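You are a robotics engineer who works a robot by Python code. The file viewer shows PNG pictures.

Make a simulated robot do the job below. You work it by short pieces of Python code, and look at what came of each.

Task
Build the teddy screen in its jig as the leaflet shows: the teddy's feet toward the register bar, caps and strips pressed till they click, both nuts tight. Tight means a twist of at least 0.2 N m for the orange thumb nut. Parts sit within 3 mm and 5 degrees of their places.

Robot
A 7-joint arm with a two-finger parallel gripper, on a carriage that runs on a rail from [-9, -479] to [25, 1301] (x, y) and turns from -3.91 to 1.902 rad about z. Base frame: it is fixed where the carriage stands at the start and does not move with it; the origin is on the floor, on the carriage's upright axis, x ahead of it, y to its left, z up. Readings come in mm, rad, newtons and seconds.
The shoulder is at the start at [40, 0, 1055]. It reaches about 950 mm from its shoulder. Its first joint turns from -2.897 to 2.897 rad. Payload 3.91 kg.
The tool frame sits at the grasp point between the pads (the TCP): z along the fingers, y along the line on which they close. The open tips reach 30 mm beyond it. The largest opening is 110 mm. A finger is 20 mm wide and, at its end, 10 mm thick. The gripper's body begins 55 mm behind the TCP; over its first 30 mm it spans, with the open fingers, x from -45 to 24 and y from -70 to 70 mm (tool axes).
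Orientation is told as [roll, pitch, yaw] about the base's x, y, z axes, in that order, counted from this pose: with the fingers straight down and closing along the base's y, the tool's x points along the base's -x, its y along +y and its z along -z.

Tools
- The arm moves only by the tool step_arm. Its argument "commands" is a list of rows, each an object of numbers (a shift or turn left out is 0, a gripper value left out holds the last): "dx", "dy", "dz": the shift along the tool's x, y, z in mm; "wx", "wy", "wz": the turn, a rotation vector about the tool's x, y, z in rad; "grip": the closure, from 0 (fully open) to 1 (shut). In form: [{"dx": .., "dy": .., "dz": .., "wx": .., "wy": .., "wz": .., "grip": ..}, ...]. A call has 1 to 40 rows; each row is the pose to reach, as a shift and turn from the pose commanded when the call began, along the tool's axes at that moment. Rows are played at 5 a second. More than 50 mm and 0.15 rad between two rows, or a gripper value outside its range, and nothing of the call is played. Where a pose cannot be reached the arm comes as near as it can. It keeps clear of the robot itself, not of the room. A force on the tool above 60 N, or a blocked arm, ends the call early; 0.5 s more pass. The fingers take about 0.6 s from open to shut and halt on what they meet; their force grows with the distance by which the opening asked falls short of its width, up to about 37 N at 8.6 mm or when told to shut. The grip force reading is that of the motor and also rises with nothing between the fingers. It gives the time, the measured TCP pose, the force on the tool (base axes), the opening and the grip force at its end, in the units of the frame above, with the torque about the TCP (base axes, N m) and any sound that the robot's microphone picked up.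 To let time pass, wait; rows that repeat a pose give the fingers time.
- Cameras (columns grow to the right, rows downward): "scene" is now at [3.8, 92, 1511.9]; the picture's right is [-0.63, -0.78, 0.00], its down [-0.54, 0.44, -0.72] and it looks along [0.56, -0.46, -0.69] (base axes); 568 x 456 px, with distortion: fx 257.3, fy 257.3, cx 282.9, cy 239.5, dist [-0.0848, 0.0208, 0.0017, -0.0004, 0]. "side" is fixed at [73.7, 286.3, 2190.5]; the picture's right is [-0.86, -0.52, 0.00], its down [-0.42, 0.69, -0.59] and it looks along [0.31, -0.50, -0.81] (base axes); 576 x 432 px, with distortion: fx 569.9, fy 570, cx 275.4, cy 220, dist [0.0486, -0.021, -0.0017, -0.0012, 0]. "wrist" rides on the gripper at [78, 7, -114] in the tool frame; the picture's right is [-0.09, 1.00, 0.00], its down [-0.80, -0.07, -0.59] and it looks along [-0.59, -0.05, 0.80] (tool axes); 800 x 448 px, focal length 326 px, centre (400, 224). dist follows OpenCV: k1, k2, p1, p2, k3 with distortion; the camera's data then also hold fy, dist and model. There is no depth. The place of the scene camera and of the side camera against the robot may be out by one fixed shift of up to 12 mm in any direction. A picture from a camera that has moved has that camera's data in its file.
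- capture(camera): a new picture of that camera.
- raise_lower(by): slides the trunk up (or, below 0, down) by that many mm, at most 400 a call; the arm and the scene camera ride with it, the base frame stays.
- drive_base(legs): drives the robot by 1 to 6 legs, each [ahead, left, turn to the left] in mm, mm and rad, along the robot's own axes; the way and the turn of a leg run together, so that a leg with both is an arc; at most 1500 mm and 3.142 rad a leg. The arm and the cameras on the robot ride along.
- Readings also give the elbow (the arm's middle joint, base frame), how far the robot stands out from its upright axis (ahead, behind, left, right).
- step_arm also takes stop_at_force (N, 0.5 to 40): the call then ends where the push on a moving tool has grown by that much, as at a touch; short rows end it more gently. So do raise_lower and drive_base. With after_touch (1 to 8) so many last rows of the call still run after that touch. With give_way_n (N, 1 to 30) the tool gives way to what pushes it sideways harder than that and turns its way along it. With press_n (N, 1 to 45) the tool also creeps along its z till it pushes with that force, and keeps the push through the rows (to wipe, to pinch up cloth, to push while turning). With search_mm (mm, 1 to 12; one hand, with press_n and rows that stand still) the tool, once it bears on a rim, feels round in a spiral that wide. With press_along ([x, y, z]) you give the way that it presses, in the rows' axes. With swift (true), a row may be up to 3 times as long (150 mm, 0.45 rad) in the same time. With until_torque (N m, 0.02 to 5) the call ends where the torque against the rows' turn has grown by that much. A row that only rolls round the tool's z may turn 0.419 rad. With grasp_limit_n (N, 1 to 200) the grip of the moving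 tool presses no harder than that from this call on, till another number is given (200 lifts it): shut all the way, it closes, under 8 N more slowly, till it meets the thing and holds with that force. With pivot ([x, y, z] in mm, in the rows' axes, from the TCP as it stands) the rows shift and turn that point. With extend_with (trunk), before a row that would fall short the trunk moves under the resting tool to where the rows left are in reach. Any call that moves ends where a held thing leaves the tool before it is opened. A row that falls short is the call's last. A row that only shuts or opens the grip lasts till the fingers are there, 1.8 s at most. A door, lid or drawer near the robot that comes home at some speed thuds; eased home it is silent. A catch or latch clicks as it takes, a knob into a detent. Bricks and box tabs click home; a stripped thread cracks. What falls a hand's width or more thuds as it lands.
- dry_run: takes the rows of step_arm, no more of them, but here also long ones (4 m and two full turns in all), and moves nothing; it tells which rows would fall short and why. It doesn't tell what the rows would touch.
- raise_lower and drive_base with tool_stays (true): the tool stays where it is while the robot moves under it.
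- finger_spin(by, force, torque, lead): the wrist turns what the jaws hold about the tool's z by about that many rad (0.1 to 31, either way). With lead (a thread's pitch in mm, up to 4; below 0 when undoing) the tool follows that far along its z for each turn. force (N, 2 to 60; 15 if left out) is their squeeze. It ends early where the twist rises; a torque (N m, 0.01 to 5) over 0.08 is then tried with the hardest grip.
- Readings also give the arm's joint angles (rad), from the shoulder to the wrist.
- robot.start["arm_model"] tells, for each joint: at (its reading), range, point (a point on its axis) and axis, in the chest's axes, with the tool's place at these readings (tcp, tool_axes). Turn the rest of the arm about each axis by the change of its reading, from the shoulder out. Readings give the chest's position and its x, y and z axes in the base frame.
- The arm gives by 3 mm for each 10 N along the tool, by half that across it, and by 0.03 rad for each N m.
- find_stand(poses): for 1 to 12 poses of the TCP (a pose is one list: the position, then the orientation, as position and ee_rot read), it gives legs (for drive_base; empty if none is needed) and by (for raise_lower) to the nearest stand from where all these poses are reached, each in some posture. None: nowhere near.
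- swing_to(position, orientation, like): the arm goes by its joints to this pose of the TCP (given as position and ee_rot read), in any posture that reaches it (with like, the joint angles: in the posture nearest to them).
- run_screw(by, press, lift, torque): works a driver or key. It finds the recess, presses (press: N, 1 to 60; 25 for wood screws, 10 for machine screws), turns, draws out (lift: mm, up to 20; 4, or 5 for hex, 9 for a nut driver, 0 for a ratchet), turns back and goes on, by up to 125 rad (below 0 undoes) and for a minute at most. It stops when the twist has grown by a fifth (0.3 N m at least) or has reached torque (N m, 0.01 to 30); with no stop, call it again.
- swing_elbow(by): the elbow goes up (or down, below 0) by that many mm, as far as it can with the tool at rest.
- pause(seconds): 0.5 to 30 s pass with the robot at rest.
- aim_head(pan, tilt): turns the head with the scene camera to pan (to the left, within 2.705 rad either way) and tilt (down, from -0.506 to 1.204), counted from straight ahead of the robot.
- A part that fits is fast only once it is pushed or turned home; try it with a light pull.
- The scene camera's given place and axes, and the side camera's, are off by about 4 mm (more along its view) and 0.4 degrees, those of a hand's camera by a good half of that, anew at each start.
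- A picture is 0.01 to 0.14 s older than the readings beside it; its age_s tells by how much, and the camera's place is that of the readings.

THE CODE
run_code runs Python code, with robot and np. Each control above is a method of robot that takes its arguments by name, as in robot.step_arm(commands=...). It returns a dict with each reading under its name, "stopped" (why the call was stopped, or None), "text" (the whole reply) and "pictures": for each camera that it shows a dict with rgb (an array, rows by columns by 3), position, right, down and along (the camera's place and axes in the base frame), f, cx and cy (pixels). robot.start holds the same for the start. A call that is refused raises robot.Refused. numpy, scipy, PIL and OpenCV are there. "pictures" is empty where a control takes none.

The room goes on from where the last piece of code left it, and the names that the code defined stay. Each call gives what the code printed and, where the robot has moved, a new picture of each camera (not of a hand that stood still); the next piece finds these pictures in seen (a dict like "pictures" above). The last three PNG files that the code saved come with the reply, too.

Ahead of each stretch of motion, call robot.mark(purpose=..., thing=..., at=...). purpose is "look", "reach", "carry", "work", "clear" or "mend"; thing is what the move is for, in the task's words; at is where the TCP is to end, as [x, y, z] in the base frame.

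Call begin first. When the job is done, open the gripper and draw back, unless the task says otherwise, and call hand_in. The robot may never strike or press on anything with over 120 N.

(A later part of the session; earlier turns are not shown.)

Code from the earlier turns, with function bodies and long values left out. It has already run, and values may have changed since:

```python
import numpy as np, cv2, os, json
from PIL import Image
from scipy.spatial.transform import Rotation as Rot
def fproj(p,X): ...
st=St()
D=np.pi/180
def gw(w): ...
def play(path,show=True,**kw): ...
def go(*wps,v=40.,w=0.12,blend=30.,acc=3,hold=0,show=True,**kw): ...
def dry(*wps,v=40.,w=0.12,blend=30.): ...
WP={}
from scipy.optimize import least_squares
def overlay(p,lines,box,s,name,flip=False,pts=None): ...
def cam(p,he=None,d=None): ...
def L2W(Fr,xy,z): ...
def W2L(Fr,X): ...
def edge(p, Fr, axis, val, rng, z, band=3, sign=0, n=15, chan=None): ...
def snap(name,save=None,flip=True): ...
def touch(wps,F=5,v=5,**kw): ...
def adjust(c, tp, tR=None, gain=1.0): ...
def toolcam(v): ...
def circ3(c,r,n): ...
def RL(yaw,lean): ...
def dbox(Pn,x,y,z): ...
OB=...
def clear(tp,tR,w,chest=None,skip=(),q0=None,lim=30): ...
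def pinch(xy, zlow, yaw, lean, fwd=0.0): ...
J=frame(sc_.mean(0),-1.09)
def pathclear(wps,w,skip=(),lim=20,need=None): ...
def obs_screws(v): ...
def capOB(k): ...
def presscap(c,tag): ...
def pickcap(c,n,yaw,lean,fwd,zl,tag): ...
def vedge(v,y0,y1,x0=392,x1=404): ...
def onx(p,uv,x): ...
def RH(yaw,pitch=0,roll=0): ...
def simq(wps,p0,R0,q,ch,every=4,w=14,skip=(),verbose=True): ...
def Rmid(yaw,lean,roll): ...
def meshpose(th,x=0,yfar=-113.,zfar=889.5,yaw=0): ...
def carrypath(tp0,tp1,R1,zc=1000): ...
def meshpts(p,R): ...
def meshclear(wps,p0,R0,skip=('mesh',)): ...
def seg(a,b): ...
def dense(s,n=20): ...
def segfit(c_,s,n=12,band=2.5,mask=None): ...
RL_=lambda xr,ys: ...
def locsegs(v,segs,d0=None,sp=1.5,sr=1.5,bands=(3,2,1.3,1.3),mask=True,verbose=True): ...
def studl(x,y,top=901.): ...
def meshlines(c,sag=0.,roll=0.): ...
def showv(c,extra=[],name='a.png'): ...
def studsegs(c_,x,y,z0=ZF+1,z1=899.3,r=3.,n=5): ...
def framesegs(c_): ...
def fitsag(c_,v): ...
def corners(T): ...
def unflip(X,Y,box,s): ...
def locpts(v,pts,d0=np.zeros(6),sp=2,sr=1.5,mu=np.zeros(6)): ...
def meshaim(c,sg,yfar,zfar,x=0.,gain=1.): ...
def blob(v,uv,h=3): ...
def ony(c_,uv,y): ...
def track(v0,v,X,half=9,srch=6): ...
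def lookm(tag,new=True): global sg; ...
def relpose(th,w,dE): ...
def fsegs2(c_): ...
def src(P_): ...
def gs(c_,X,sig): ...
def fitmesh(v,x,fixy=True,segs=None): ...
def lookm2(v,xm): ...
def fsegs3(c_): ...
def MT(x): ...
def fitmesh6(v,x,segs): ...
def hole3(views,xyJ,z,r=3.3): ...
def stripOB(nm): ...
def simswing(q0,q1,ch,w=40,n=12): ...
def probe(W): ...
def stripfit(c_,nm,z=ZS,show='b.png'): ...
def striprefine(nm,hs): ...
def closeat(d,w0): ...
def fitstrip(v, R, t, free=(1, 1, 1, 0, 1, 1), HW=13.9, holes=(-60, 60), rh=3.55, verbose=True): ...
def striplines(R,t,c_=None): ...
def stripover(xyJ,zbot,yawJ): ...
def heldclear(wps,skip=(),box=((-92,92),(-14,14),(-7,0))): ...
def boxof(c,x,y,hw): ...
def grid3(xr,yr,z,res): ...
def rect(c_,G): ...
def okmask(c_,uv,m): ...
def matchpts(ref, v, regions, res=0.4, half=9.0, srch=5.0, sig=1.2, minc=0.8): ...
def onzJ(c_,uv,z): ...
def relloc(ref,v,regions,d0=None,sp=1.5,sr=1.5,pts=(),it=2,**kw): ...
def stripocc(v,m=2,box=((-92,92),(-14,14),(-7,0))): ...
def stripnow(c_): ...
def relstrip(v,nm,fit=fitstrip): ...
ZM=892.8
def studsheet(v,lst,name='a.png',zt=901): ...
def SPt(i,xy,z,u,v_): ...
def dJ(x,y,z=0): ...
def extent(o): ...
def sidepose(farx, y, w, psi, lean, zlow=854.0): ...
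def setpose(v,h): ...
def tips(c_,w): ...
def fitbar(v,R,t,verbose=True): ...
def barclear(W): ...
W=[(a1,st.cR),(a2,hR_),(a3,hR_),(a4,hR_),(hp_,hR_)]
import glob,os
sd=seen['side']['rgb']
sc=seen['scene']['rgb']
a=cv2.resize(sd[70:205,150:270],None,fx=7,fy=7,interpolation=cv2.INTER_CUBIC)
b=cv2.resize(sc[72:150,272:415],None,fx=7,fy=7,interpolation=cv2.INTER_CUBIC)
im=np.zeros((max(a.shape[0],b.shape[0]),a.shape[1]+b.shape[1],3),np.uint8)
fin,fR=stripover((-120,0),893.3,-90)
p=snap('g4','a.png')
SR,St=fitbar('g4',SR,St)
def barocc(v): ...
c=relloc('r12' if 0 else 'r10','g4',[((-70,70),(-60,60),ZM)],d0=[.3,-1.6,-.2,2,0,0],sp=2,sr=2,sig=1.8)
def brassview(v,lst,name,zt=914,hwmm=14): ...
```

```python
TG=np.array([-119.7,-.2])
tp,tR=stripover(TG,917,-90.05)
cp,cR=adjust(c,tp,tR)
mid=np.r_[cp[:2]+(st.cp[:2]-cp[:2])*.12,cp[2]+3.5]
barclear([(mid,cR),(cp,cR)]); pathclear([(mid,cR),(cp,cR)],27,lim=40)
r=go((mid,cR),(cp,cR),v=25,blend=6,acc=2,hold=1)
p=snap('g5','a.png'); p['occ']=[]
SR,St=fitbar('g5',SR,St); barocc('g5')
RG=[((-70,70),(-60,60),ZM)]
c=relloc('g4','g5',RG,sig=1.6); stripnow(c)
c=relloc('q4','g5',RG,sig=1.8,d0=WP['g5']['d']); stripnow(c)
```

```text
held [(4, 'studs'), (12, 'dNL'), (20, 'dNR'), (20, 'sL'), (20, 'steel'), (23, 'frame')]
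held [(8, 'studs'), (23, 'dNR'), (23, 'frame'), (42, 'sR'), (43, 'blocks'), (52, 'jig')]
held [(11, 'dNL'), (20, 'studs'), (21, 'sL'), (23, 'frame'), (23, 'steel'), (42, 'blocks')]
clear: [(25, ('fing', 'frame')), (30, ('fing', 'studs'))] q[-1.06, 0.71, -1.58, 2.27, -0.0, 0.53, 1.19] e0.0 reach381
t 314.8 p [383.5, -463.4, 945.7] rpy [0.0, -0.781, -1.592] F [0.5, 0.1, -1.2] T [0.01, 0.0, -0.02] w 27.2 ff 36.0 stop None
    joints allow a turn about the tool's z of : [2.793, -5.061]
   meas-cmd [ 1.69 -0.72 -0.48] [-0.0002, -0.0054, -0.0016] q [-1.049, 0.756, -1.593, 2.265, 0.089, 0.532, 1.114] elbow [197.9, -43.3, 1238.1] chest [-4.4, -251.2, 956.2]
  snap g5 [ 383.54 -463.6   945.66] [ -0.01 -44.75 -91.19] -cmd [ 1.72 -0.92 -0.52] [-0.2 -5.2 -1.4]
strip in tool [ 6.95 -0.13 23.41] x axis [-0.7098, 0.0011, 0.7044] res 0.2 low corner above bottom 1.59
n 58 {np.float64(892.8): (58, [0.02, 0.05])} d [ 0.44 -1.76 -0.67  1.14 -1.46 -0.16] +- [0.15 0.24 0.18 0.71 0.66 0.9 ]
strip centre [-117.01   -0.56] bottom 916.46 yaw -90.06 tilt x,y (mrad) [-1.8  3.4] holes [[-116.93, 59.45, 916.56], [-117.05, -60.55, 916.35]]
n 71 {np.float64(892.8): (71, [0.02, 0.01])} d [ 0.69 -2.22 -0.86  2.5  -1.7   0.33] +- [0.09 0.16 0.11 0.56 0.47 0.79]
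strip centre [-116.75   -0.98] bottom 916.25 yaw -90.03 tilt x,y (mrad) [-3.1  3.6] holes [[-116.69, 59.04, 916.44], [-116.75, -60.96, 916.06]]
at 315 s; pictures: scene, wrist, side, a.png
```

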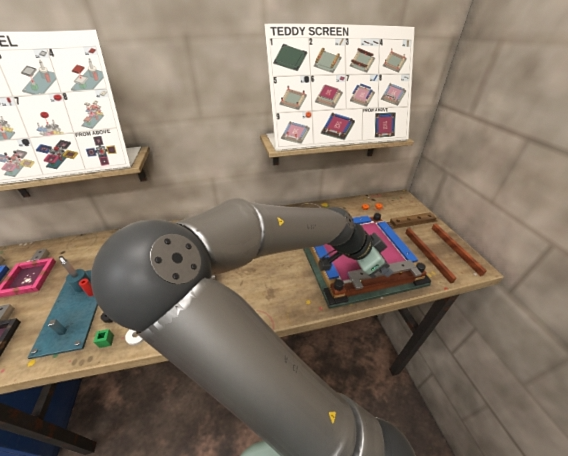

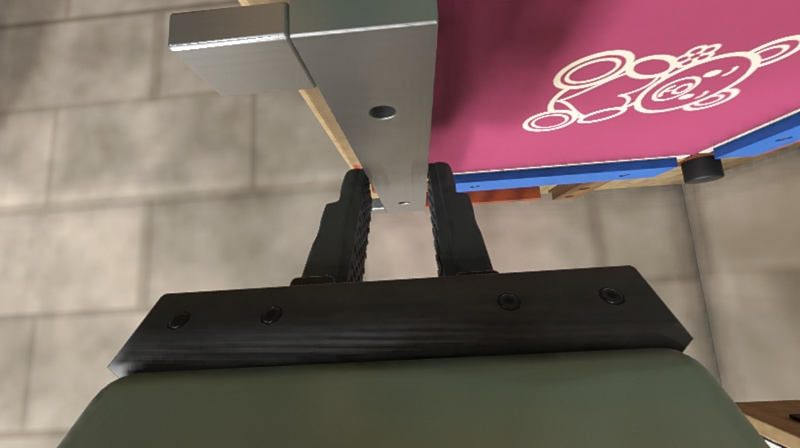

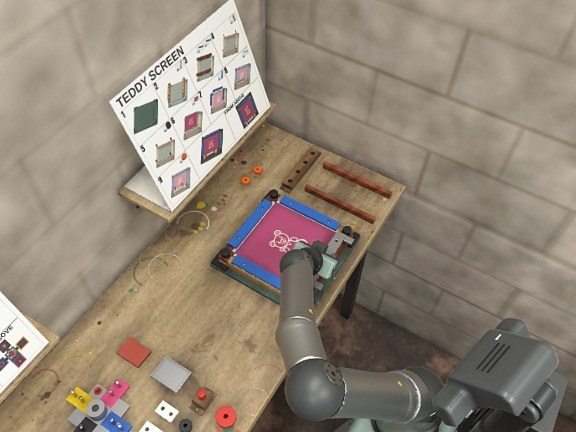

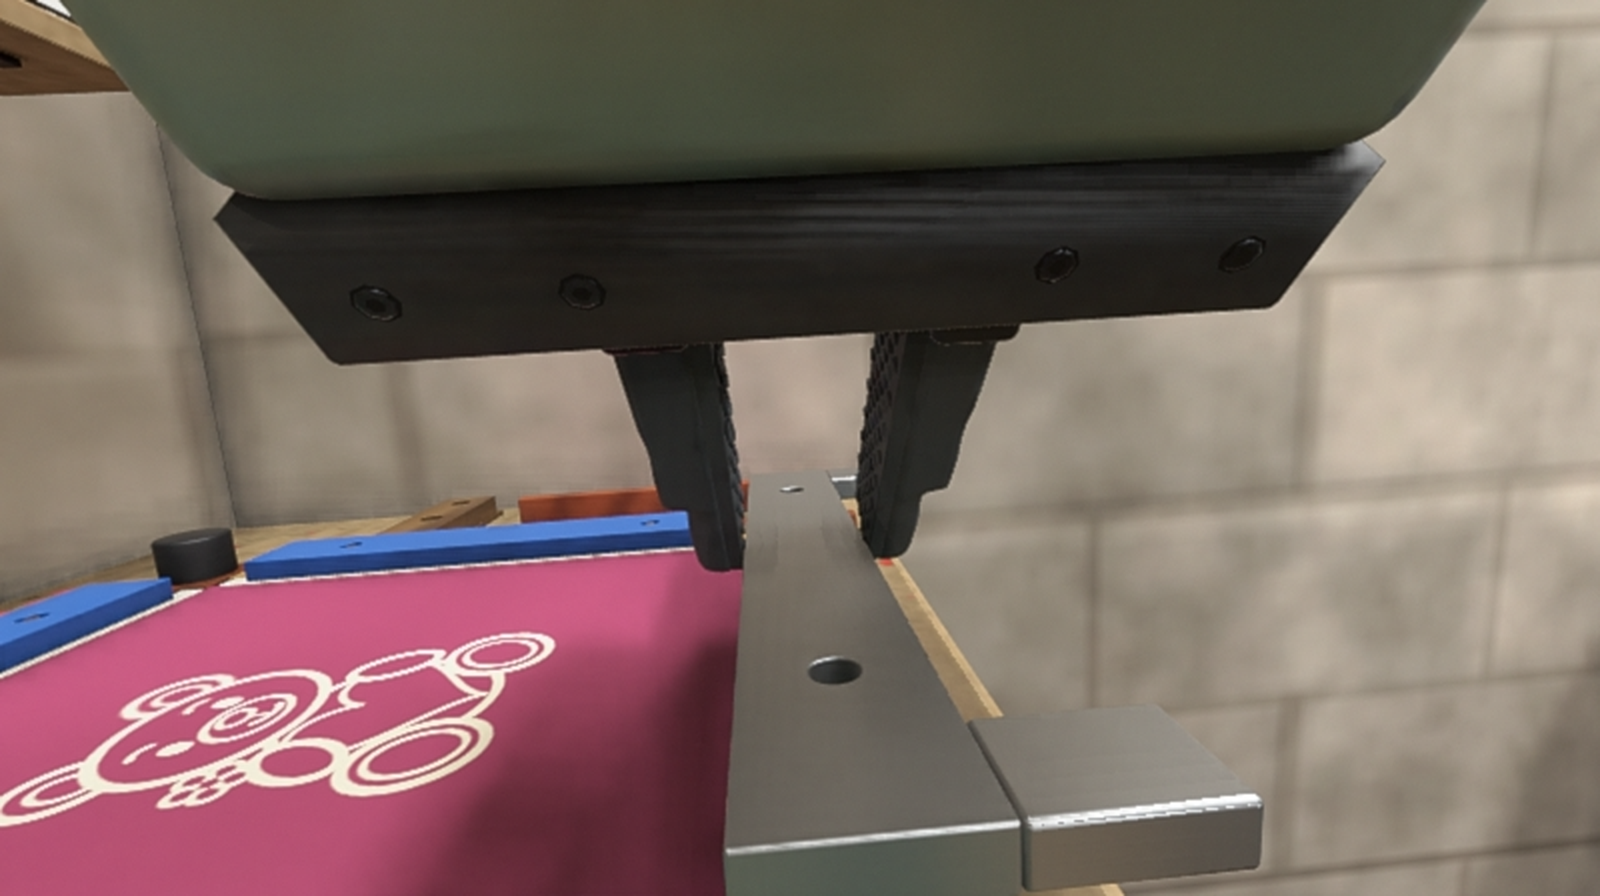

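```python
c=relloc('g4','g5',RG,sig=1.6)
r=go((st.cp+dJ(-2.5,0,-1.6),None),v=5,acc=1,hold=1)
p=snap('g6'); barocc('g6'); c=relloc('g5','g6',RG,sig=1.4); stripnow(c)
e=TG-W2L(J,c['t']+c['R']@St); print(e)
```

```text
n 58 {np.float64(892.8): (58, [0.02, 0.05])} d [ 0.44 -1.76 -0.67  1.14 -1.46 -0.16] +- [0.15 0.24 0.18 0.71 0.66 0.9 ]
t 315.6 p [380.5, -462.4, 943.0] rpy [0.0, -0.781, -1.594] F [0.3, 0.0, -2.1] T [0.01, 0.01, 0.01] w 27.2 ff 36.4 stop None
    joints allow a turn about the tool's z of : [2.793, -5.061]
   meas-cmd [ 1.19  0.23 -1.58] [-0.0002, -0.0054, -0.0036] q [-1.054, 0.756, -1.595, 2.279, 0.091, 0.524, 1.114] elbow [198.6, -42.8, 1232.3] chest [-4.4, -251.1, 956.2]
  snap g6 [ 380.09 -462.93  943.01] [ -0.06 -44.71 -91.25] -cmd [ 0.78 -0.3  -1.58] [ 0.5 -4.7 -3. ]
n 104 {np.float64(892.8): (104, [0.01, 0.02])} d [ 0.28 -1.71 -0.18  1.09 -1.37  0.56] +- [0.05 0.12 0.07 0.4  0.34 0.62]
strip centre [-120.65    0.11] bottom 914.28 yaw -90.11 tilt x,y (mrad) [-2.4  2.8] holes [[-120.52, 60.12, 914.43], [-120.74, -59.88, 914.14]]
[ 0.95 -0.31]
at 316 s; pictures: scene, wrist, side
```

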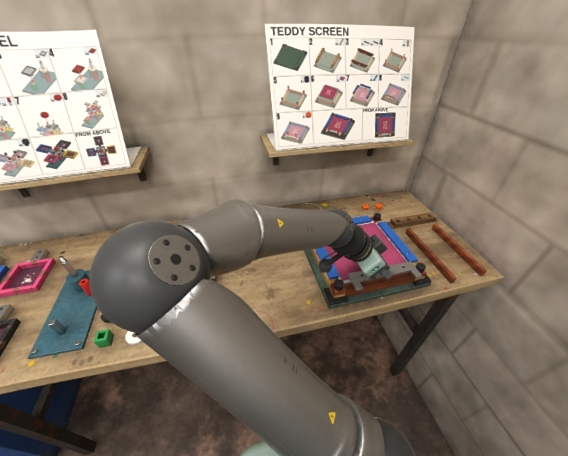

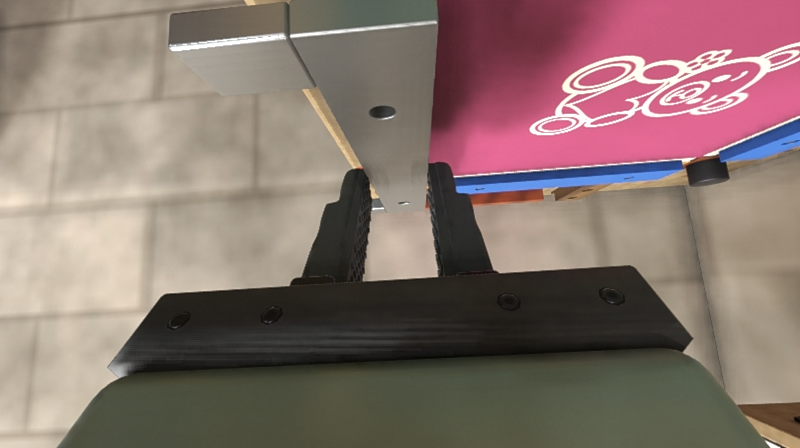

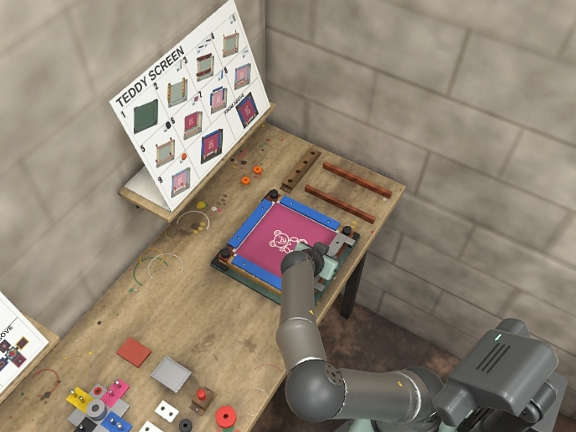

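```python
cp=st.cp+dJ(.6,-.2)
r=touch([(cp-[0,0,1.5],None),(cp-[0,0,24],None)],F=6,v=5)
p=snap('g7','a.png'); barocc('g7'); c=relloc('g6','g7',RG,sig=1.6); SR,St=fitbar('g7',SR,St); stripnow(c); print(r.get('heard'))
```

```text
t 317.3 p [381.4, -462.0, 927.5] rpy [-0.002, -0.783, -1.592] F [0.1, 0.1, 0.7] T [-0.1, 0.04, 0.04] w 27.2 ff 36.6 stop stopped in row 6: the force on the tool changed by as much as was asked; the commanded pose now lies on the row's line, as far along as the tool got
    joints allow a turn about the tool's z of : [2.793, -5.061]
    stopped in row 6 : the force on the tool changed by as much as was asked; the commanded pose now lies on the row's line, as far along as the tool got
  snap g7 [ 381.69 -463.22  927.01] [ -0.11 -44.9  -91.19] -cmd [ 0.29 -1.22 -0.49] [-2.7 -4.  -2.5]
n 104 {np.float64(892.8): (104, [0.02, 0.03])} d [ 0.45 -2.11 -0.16  1.2  -1.13  1.15] +- [0.06 0.13 0.06 0.35 0.28 0.65]
strip in tool [ 8.04  0.17 18.44] x axis [-0.7088, 0.0033, 0.7054] res 0.24 low corner above bottom -1.15
strip centre [-118.58    3.65] bottom 901.1 yaw -89.92 tilt x,y (mrad) [-0.7  1.9] holes [[-118.65, 63.66, 901.14], [-118.49, -56.34, 901.06]]
None
at 317 s; pictures: scene, wrist, side, a.png
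```

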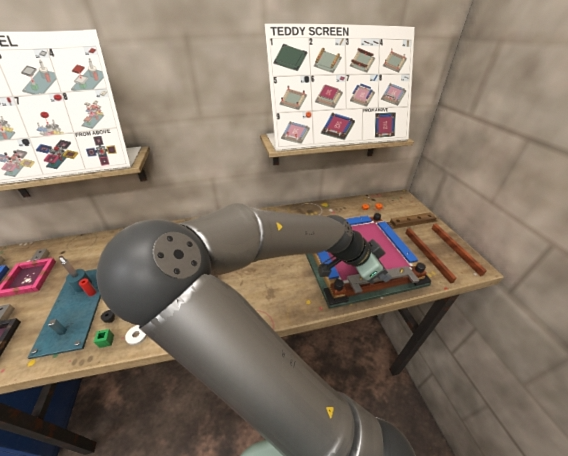

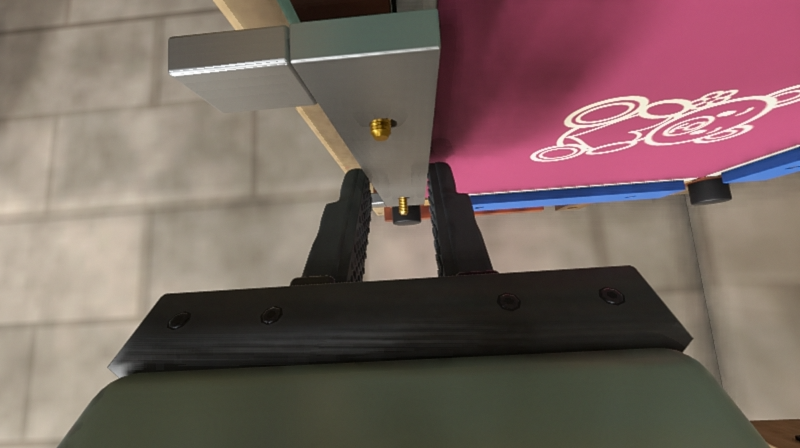

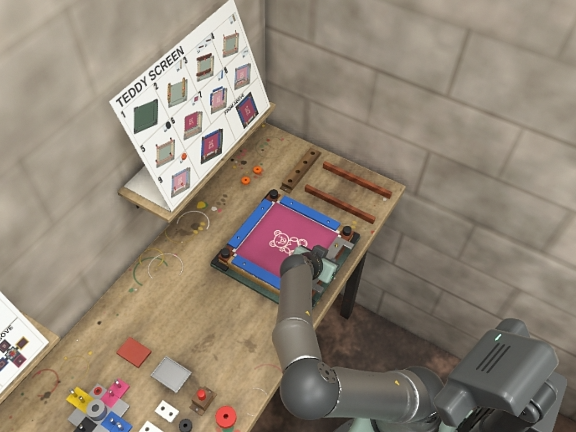

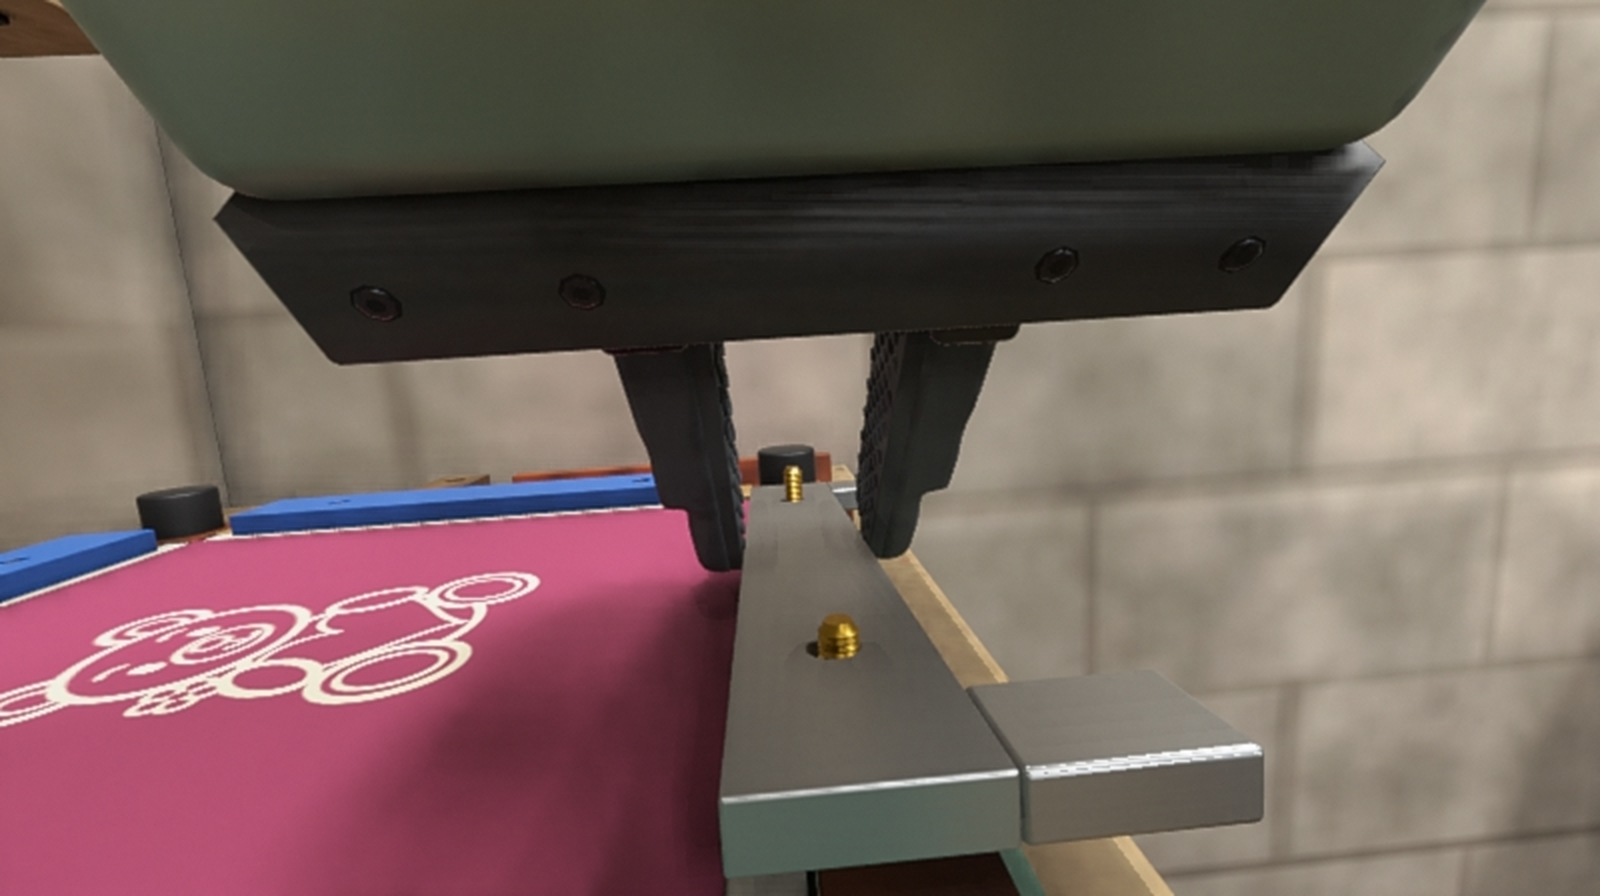

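```python
def uf2(X,Y): return np.array([800-(X+.5)/2-.5,448-(Y+.5)/2-.5])
def barpnp(v,obs,R,t):
    tc=toolcam(v); P=np.array([o[0] for o in obs],float); U=np.array([uf2(*o[1]) for o in obs])
    def pose(y): return R@Rot.from_rotvec(y[3:]*.01).as_matrix(),t+R@y[:3]
    f=lambda y:np.r_[(fproj(tc,P@pose(y)[0].T+pose(y)[1])-U).ravel(),y*.02]
    s_=least_squares(f,np.zeros(6)); print('res',s_.fun[:-6].round(1)); return pose(s_.x)
S6=fitbar('g5',np.array([[-.7098,0,-.7044],[0,1,0],[.7044,0,-.7098]]),np.array([6.95,-.13,23.41]))
o5=[((-92,14,0),(725,851)),((-92,-14,0),(1020,822)),((-92,14,-7),(727,920)),((92,14,0),(749,475)),((92,-14,0),(829,471)),((-92,-38,0),(1262,797)),((-92,-38,-7),(1260,868)),((-76,-38,0),(1156,704)),((-76,-14,0),(968,722))]
o5=[o for o in o5 if o[1][1]<896]
R5,t5=barpnp('g5',o5,*S6); print(t5,R5[:,0])
o7=[((-92,14,0),(720,799)),((-92,-14,0),(1018,769)),((-92,14,-7),(722,877)),((-92,-14,-7),(1018,846)),((92,14,0),(752,487)),((92,-14,0),(830,482)),((-92,-38,0),(1263,746)),((-92,-38,-7),(1262,821)),((-76,-38,0),(1153,671)),((-76,-14,0),(967,689))]
R7,t7=barpnp('g7',o7,*S6); print(t7,R7[:,0])
SR,St=S6[0]@R5.T@R7 if 0 else R7,t7+(S6[1]-t5); stripnow(c)
Ls=striplines(SR,St,c)
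for y in(60,-60): Ls+=[dense(s) for s,n in studsegs(c,-120,y,900,912)]
a=overlay(c,Ls,(355,100,410,155),9,None,flip=True); b=overlay(c,Ls,(380,180,435,235),9,None,flip=True)
a0=overlay(c,[],(355,100,410,155),9,None,flip=True); b0=overlay(c,[],(380,180,435,235),9,None,flip=True)
Image.fromarray(np.vstack([np.hstack([a,b]),np.hstack([a0,b0])])).save('b.png')
```

```text
strip in tool [ 6.93 -0.12 23.45] x axis [-0.7097, 0.0011, 0.7045] res 0.18 low corner above bottom 1.61
res [ 0.6  0.4  0.3  0.3 -0.9  0.   1.6  0.6 -0.1 -0.4  0.7  2.9 -2.8 -2.1  0.7 -1.8]
[ 6.45 -0.51 24.99] [-0.71 -0.    0.7 ]
res [ 1.3 -1.5  0.9 -1.6 -0.7  2.1 -0.4  2.1 -0.1 -0.2  1.5  0.2  0.4 -0.9  0.   2.3 -3.9 -1.5  1.5 -1.6]
[ 6.31 -0.48 24.84] [-0.67 -0.    0.74]
strip centre [-118.85   -0.66] bottom 898.53 yaw -90.31 tilt x,y (mrad) [-51.   -4.9] holes [[-118.56, 59.62, 901.6], [-119.2, -60.22, 895.48]]
at 317 s; pictures: b.png
```

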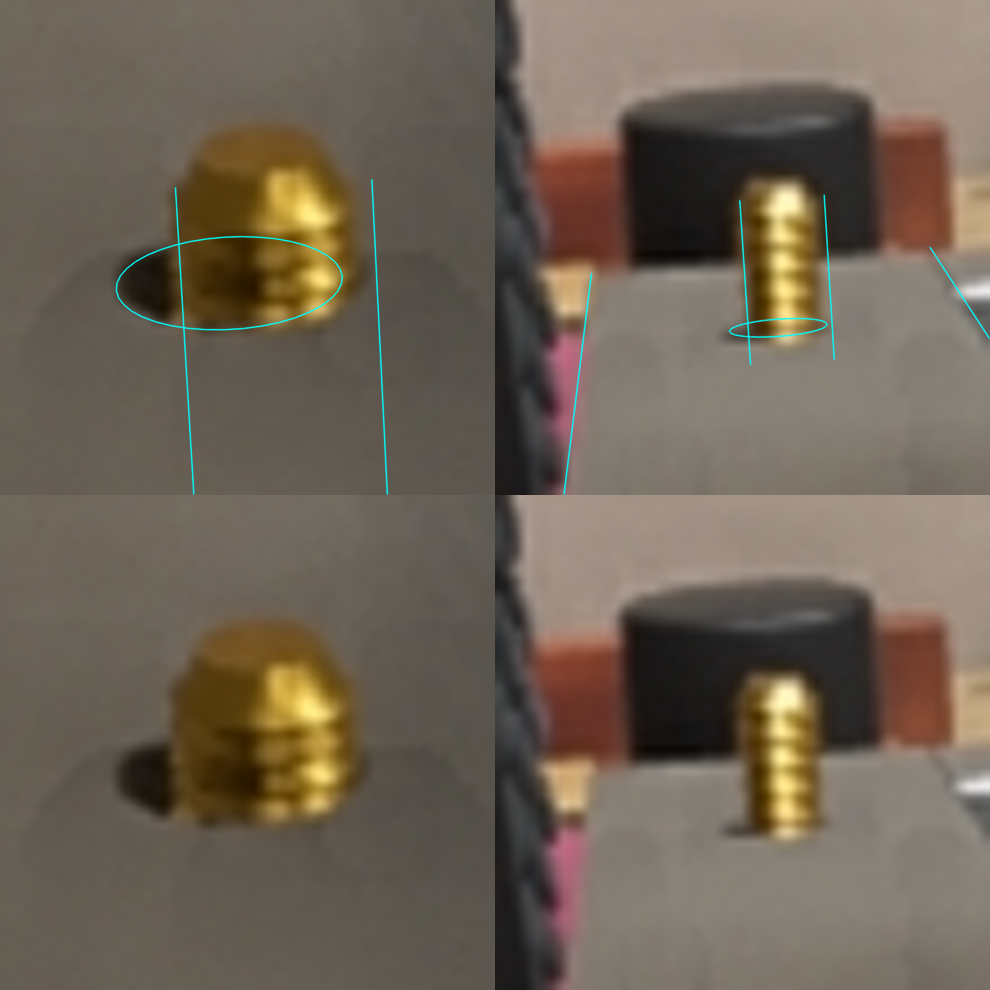

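```python
cp=st.cp+dJ(-1.1,0.2)
r=touch([(cp-[0,0,.3],None),(cp-[0,0,9],None)],F=9,v=3)
p=snap('g8','a.png'); barocc('g8'); c=relloc('g7','g8',RG,sig=1.6); print(r.get('heard'))
```

```text
t 318.7 p [379.3, -461.7, 922.2] rpy [0.0, -0.783, -1.592] F [0.6, -0.3, 0.2] T [-0.1, -0.02, 0.02] w 27.2 ff 36.7 stop stopped in row 4: the force on the tool changed by as much as was asked; the commanded pose now lies on the row's line, as far along as the tool got
    joints allow a turn about the tool's z of : [2.793, -5.061]
    stopped in row 4 : the force on the tool changed by as much as was asked; the commanded pose now lies on the row's line, as far along as the tool got
  snap g8 [ 379.63 -462.48  922.24] [  0.06 -44.89 -91.3 ] -cmd [ 0.33 -0.78  0.04] [-2.7 -6.  -2.3]
n 106 {np.float64(892.8): (106, [0.02, 0.04])} d [ 0.64 -2.39 -0.22  1.06 -0.27  1.23] +- [0.06 0.13 0.06 0.32 0.26 0.65]
None
at 319 s; pictures: scene, wrist, side, a.png
```

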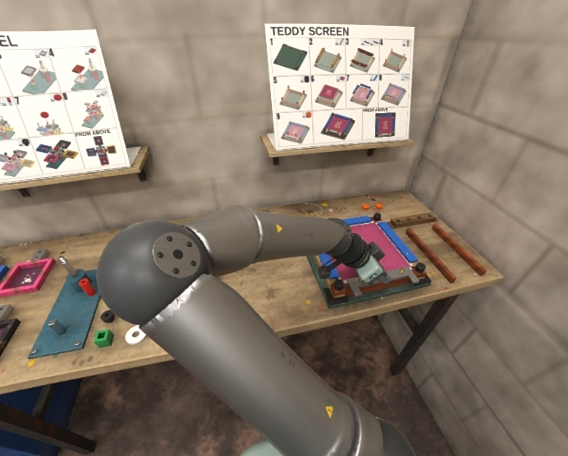

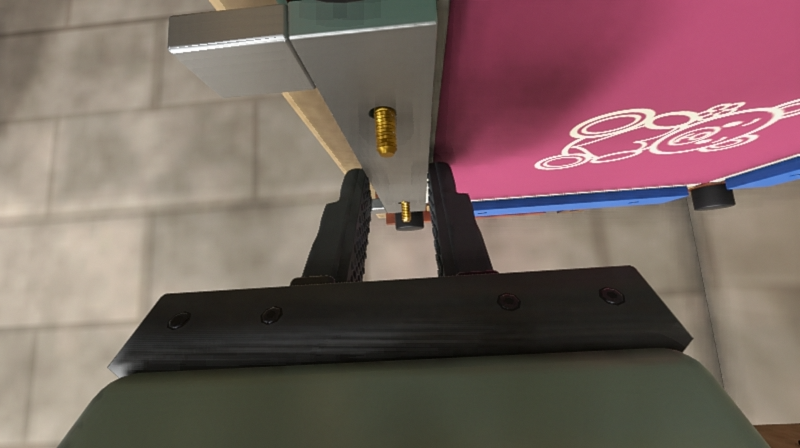

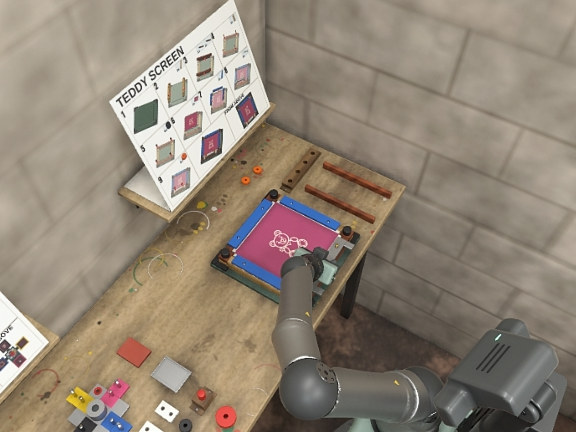

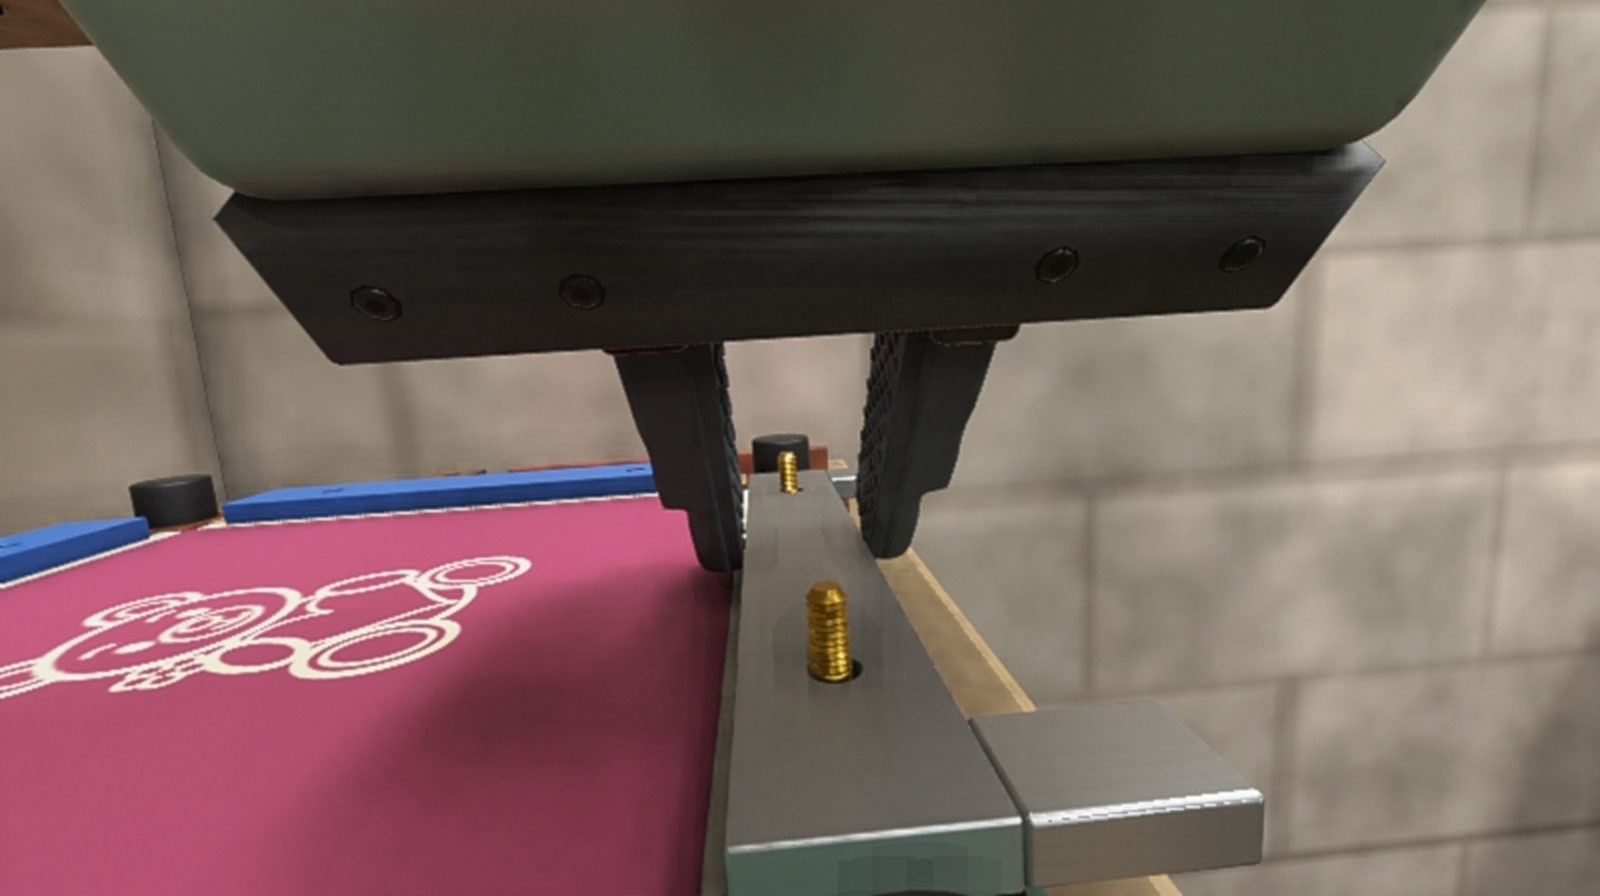

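```python
OB['bar']=lambda P_:np.minimum(dbox(P_,(-135,-106),(-92,92),(893,900.5)),np.minimum(dbox(P_,(-159,-134),(76,92),(893,900.5)),dbox(P_,(-159,-134),(-92,-76),(893,900.5))))
NP={'N1':W2L(J,np.array([734.5,-629.7,0])),'N2':W2L(J,np.array([727.8,-684.3,0]))}; print(NP)
ez=np.array([0,0,1.])
def nutlines(X,ax=ez,R_=13.,Hk=10.,rb=7.,Hb=5.): # X: middle of the top face
    return [np.array(circ3(X,R_,ax)),np.array(circ3(X-ax*Hk,R_,ax)),np.array(circ3(X,3,ax)),np.array(circ3(X-ax*(Hk+Hb),rb,ax))]
ims=[]
for v in('r7','r1','q4','r10'):
    c_=cam(v); uv=fproj(c_,L2W(J,(234,-175),860))[0]; box=(uv[0]-45,uv[1]-30,uv[0]+45,uv[1]+30)
    a=overlay(c_,sum([nutlines(L2W(J,NP[k],867)) for k in NP],[]),box,6,None,flip=True); b=overlay(c_,[],box,6,None,flip=True)
    ims.append(cv2.resize(np.vstack([a,b]),(450,600)))
Image.fromarray(np.hstack(ims)).save('a.png')
ch=np.array(st.r['chest position']); q=np.array(st.r['joint angles'])
for k in NP:
  for yaw,lean in((0,30),(-20,31),(-30,33),(-20,36),(-40,38)):
    p_,R_=pinch(L2W(J,NP[k],0)[:2],855.5,yaw,lean,3.5); print(k,yaw,lean,clear(p_,R_,40,ch,skip=(k,'bench'),lim=35),clear(p_+[0,0,20],R_,40,ch,skip=(k,'bench'),lim=25)[0])
```

```text
{'N1': array([ 236.7 , -146.68]), 'N2': array([ 231.04, -201.4 ])}
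N1 0 30 ([(7, 'fing', 'N2'), (16, 'cam', 'dFR'), (23, 'cam', 'sR'), (28, 'cam', 'frame'), (34, 'fore', 'shelf')], 'q[0.59, 1.01, 0.05, 0.84, 0.31, 0.87, -0.73] e0.0 reach707') [(14, 'fing', 'N2'), (22, 'fore', 'shelf'), (24, 'wrist', 'shelf')]
N1 -20 31 ([(11, 'fing', 'N2'), (12, 'cam', 'dFR'), (19, 'cam', 'sB'), (24, 'cam', 'sR'), (26, 'cam', 'frame'), (31, 'cam', 'steel')], 'q[0.53, 0.95, 0.02, 0.97, 0.11, 0.69, -0.24] e0.0 reach689') [(17, 'fing', 'N2'), (20, 'fore', 'shelf'), (23, 'wrist', 'shelf')]
N1 -30 33 ([(10, 'fing', 'N2'), (14, 'cam', 'sB'), (15, 'cam', 'steel'), (21, 'cam', 'frame'), (22, 'cam', 'dFR'), (34, 'cam', 'sR')], 'q[0.49, 0.92, -0.0, 1.04, -0.02, 0.61, 0.05] e0.0 reach680') [(19, 'fing', 'N2'), (21, 'fore', 'shelf'), (24, 'wrist', 'shelf')]
N1 -20 36 ([(5, 'cam', 'dFR'), (7, 'cam', 'sB'), (11, 'fing', 'N2'), (12, 'cam', 'sR'), (14, 'cam', 'frame'), (23, 'cam', 'steel')], 'q[0.54, 0.9, 0.03, 1.1, 0.16, 0.53, -0.29] e0.0 reach671') [(17, 'fing', 'N2'), (22, 'cam', 'dFR')]
N1 -40 38 ([(2, 'cam', 'sB'), (4, 'cam', 'steel'), (9, 'cam', 'frame'), (12, 'fing', 'N2'), (25, 'body', 'dFR'), (27, 'body', 'frame')], 'q[0.43, 0.89, -0.05, 1.13, -0.24, 0.49, 0.43] e0.0 reach665') [(22, 'cam', 'sB'), (22, 'fing', 'N2'), (23, 'cam', 'steel')]
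N2 0 30 ([(10, 'fing', 'N1')], 'q[0.65, 1.16, 0.04, 0.56, 0.31, 1.02, -0.75] e0.0 reach732') [(15, 'fing', 'N1')]
N2 -20 31 ([(5, 'fing', 'N1'), (17, 'cam', 'dFR'), (24, 'cam', 'sR'), (28, 'cam', 'frame')], 'q[0.6, 1.04, 0.02, 0.79, 0.15, 0.79, -0.32] e0.0 reach712') [(14, 'fing', 'N1')]
N2 -30 33 ([(4, 'fing', 'N1'), (5, 'cam', 'dFR'), (20, 'cam', 'sR'), (21, 'cam', 'frame'), (29, 'cam', 'sB')], 'q[0.57, 1.0, 0.01, 0.88, 0.03, 0.69, -0.06] e0.0 reach702') [(16, 'fing', 'N1')]
N2 -20 36 ([(5, 'fing', 'N1'), (9, 'cam', 'dFR'), (11, 'cam', 'sR'), (16, 'cam', 'frame'), (26, 'cam', 'steel'), (32, 'cam', 'blocks')], 'q[0.62, 0.98, 0.04, 0.94, 0.2, 0.62, -0.38] e0.0 reach694') [(14, 'fing', 'N1'), (25, 'cam', 'dFR')]
N2 -40 38 ([(-7, 'cam', 'dFR'), (5, 'cam', 'sB'), (6, 'fing', 'N1'), (9, 'cam', 'frame'), (14, 'cam', 'sR'), (23, 'cam', 'steel')], 'q[0.52, 0.95, -0.03, 1.01, -0.16, 0.53, 0.28] e0.0 reach685') [(13, 'cam', 'dFR'), (19, 'fing', 'N1'), (24, 'cam', 'sB')]
at 319 s; pictures: a.png
```

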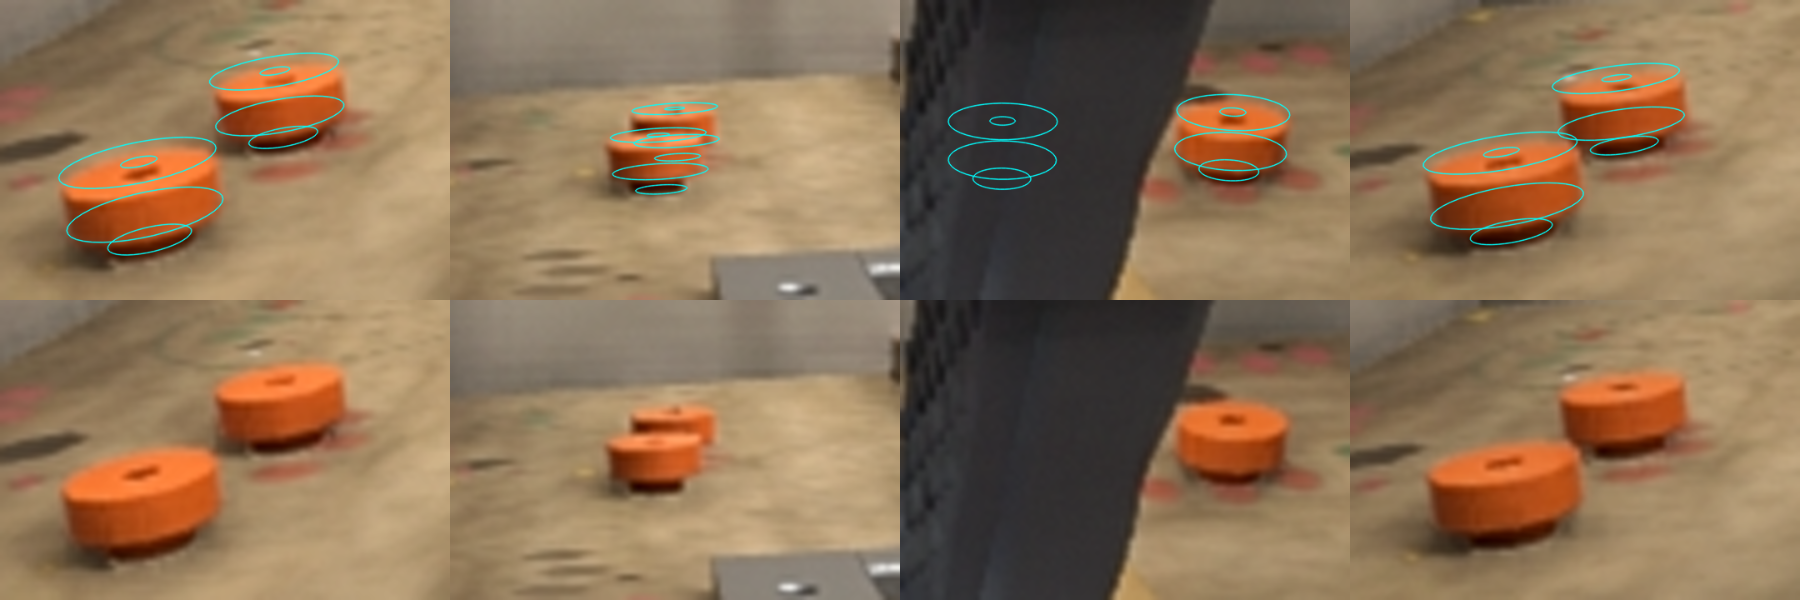

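```python
ZN=865.7
gp,gR=pinch(L2W(J,NP['N1'],0)[:2],855,-8,29,3.5); hov=gp+[-4,0,17]
rel=st.cp+[0,0,.3]
up=rel+[3,0,32]
m1=L2W(J,(-10,-60),962); m2=L2W(J,(150,-130),950); m3=L2W(J,(205,-143),915)
W=[(up,None,gw(42)),(m1,RL(-50,38),gw(42)),(m2,gR,gw(42)),(m3,gR,gw(42)),(hov,gR,gw(42))]
qe=simq(W,st.cp,st.cR,q,ch,every=2,w=42,skip=('bar','frame'))
dry(*W); probe(W)
print(clear(gp,gR,40,ch,q0=qe,skip=('N1','bench'),lim=35))
for y in(-60,60):
  for yaw in(-20,-50,-80,-110,-140,-170):
    p_,R_=pinch(L2W(J,(-120,y),0)[:2],914,yaw,29,3.5); print(y,yaw,clear(p_,R_,27,ch,q0=[-.3,.5,-.9,2.2,0,.6,-yaw*D-.5],skip=('studs',),lim=20))
  p_,R_=pinch(L2W(J,(-120,y),0)[:2],914,0,0,10); print(y,'vert',clear(p_,R_,27,ch,skip=('studs',),lim=20))
```

```text
0 [ 381. -462.  935.] [-1.04  0.75 -1.57  2.29  0.07  0.51  1.14] 0.0 elb [ 200.  -46. 1233.]
2 [ 403. -477.  956.] [-1.01  0.65 -1.57  2.24  0.01  0.47  1.03] 0.0 elb [ 189.  -76. 1259.]
4 [ 438. -502.  958.] [-0.86  0.52 -1.45  2.18  0.05  0.35  0.75] 0.0 elb [ 189. -129. 1284.]
6 [ 473. -527.  961.] [-0.61  0.42 -1.24  2.1   0.27  0.29  0.27] 0.0 elb [ 191. -185. 1298.]
8 [ 517. -551.  960.] [-0.34  0.46 -1.05  1.95  0.74  0.39 -0.39] 0.0 elb [ 221. -220. 1289.]
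10 [ 567. -574.  956.] [-0.16  0.6  -0.98  1.74  0.99  0.62 -0.78] 0.0 elb [ 269. -244. 1258.]
12 [ 617. -597.  952.] [-0.01  0.76 -0.95  1.46  1.09  0.88 -0.97] 0.0 elb [ 314. -280. 1216.]
14 [ 674. -618.  934.] [ 0.13  0.95 -0.93  1.14  1.15  1.05 -0.98] 0.0 elb [ 352. -323. 1158.]
16 [ 714. -627.  907.] [ 0.2   1.09 -0.93  0.92  1.18  1.08 -0.88] 0.0 elb [ 370. -349. 1112.]
17 [ 722. -629.  901.] [ 0.21  1.12 -0.92  0.87  1.19  1.08 -0.86] 0.0 elb [ 373. -355. 1102.]
 margin [1.81 0.94 0.97 0.28 1.67 0.93 1.86] [(10, ('fing', 'N1')), (13, ('fing', 'N2')), (14, ('fing', 'dFR')), (20, ('fing', 'bench')), (21, ('fing', 'sB')), (22, ('fore', 'shelf'))]
18 every row is in reach
['every row is in reach', 'would fall short: row 24, 25 (row 24: the arm is stretched; short by 1.0 mm and 2.67 rad; another posture of t']
([(9, 'fing', 'N2'), (14, 'cam', 'dFR'), (25, 'cam', 'sR'), (30, 'cam', 'frame'), (30, 'fore', 'shelf'), (33, 'cam', 'sB')], 'q[0.21, 1.14, -0.92, 0.87, 1.21, 1.06, -0.86] e0.0 reach703')
-60 -20 ([(14, 'fing', 'bar'), (20, 'fing', 'frame')], 'q[-0.07, 0.07, -0.9, 2.26, 0.64, 0.46, -0.98] e0.0 reach385')
-60 -50 ([(14, 'fing', 'bar'), (20, 'fing', 'frame')], 'q[-0.26, 0.04, -0.91, 2.27, -0.22, 0.35, 0.42] e0.0 reach380')
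-60 -80 ([(14, 'fing', 'bar'), (20, 'fing', 'frame')], 'q[-0.37, 0.16, -0.94, 2.19, -0.47, 0.57, 1.22] e0.0 reach407')
-60 -110 ([(14, 'fing', 'bar'), (20, 'fing', 'frame')], 'q[-0.35, 0.33, -0.94, 2.03, -0.31, 0.83, 1.58] e0.0 reach454')
-60 -140 ([(14, 'fing', 'bar'), (20, 'fing', 'frame')], 'q[-0.24, 0.49, -0.91, 1.85, -0.12, 1.11, 1.87] e0.0 reach506')
-60 -170 ([(14, 'fing', 'bar'), (20, 'fing', 'frame')], 'q[-0.1, 0.6, -0.88, 1.69, 0.05, 1.37, 2.18] e0.0 reach549')
-60 vert ([(14, 'fing', 'bar'), (20, 'fing', 'frame')], 'q[0.69, 0.24, -0.0, 1.92, -0.0, 0.98, -0.69] e0.0 reach486')
60 -20 ([(14, 'fing', 'bar'), (20, 'fing', 'frame')], 'q[-0.39, -0.2, -0.8, 2.45, -0.32, 0.34, 0.19] e0.0 reach323')
60 -50 ([(14, 'fing', 'bar'), (20, 'fing', 'frame')], 'q[-0.56, -0.15, -0.79, 2.42, -0.82, 0.55, 1.27] e0.0 reach334')
60 -80 ([(14, 'fing', 'bar'), (20, 'fing', 'frame')], 'q[-0.68, 0.01, -0.86, 2.3, -0.69, 0.78, 1.71] e0.0 reach372')
60 -110 ([(14, 'fing', 'bar'), (20, 'fing', 'frame')], 'q[-0.66, 0.21, -0.91, 2.14, -0.41, 0.97, 1.93] e0.0 reach422')
60 -140 ([(14, 'fing', 'bar'), (20, 'fing', 'frame')], 'q[-0.54, 0.38, -0.91, 1.98, -0.16, 1.18, 2.15] e0.0 reach470')
60 -170 ([(14, 'fing', 'bar'), (20, 'fing', 'frame')], 'q[-0.38, 0.47, -0.89, 1.86, 0.05, 1.38, 2.43] e0.0 reach504')
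60 vert ([(14, 'fing', 'bar'), (20, 'fing', 'frame')], 'q[0.45, 0.09, -0.0, 2.12, -0.0, 0.93, -0.45] e0.0 reach428')
at 319 s; pictures: scene, wrist, side
```

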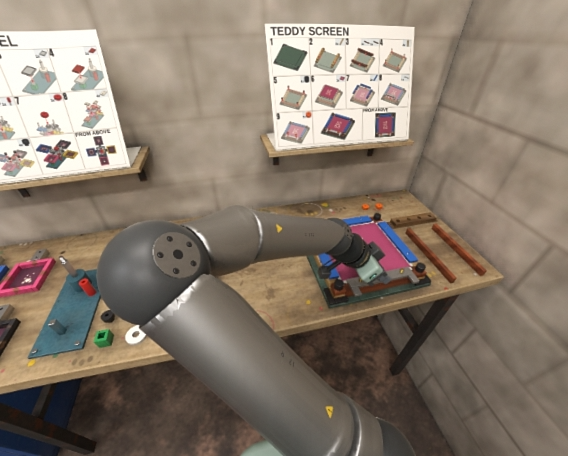

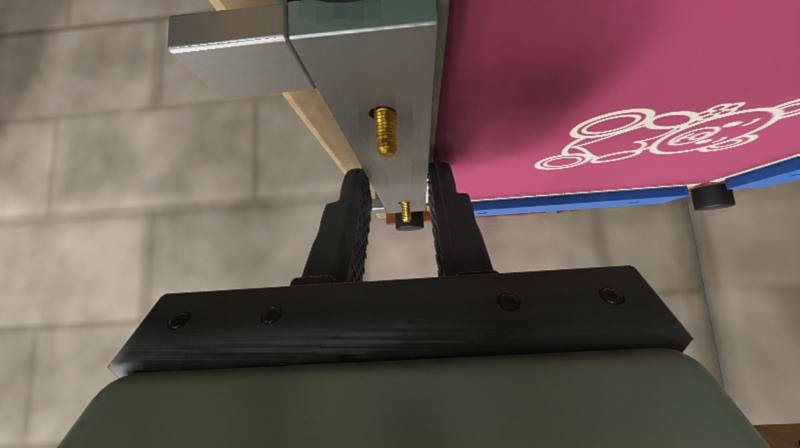

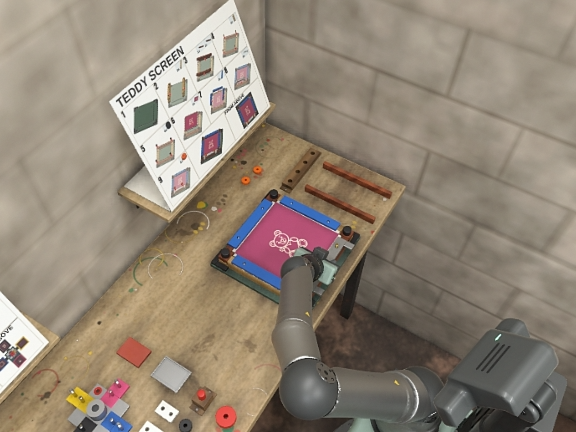

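```python
m1=L2W(J,(10,-60),962); m2=L2W(J,(150,-128),953); m3=L2W(J,(205,-143),916)
W=[(up,None,gw(42)),(m1,RL(-52,34),gw(42)),(m2,gR,gw(42)),(m3,gR,gw(42)),(hov,gR,gw(42))]
pathclear(W,42,skip=('bar','frame','bench'),lim=35); probe(W)
robot.mark(purpose='clear',thing='register bar',at=up.round(1).tolist())
play([(rel,st.cR,gw(34)),(rel,st.cR,gw(40))],show=False)
robot.mark(purpose='reach',thing='orange thumb nut',at=gp.round(1).tolist())
r=go(*W,v=38,w=.11,blend=30,hold=1)
p=snap('t1','a.png'); p['occ']=[]
```

```text
clear: [(10, ('fing', 'N1')), (13, ('fing', 'N2')), (16, ('fing', 'dFR')), (22, ('fore', 'shelf')), (24, ('fing', 'sB')), (25, ('wrist', 'shelf')), (26, ('fing', 'sR'))] q[0.2, 1.14, -0.99, 0.87, 1.25, 1.11, -0.87] e0.0 reach703
['every row is in reach', 'would fall short: row 24, 25 (row 24: the arm is stretched; short by 1.0 mm and 2.688 rad; another posture of ']
t 324.1 p [723.4, -630.1, 900.0] rpy [0.002, -0.504, -0.14] F [-0.2, 0.2, -0.6] T [0.0, 0.02, 0.0] w 42.1 ff 0.0 stop None
    joints allow a turn about the tool's z of : [3.84, -2.793]
   meas-cmd [ 1.15 -1.56 -1.34] [0.002, 0.0019, 0.0006] q [0.503, 0.986, -0.127, 0.846, 0.396, 0.878, -0.6] elbow [328.0, -419.7, 1133.8] chest [-4.4, -251.1, 956.2]
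  snap t1 [ 723.39 -631.04  899.87] [  0.13 -28.83  -8.04] -cmd [ 1.14 -2.5  -1.47] [2.3 2.6 0.4]
at 324 s; pictures: scene, wrist, side, a.png
```

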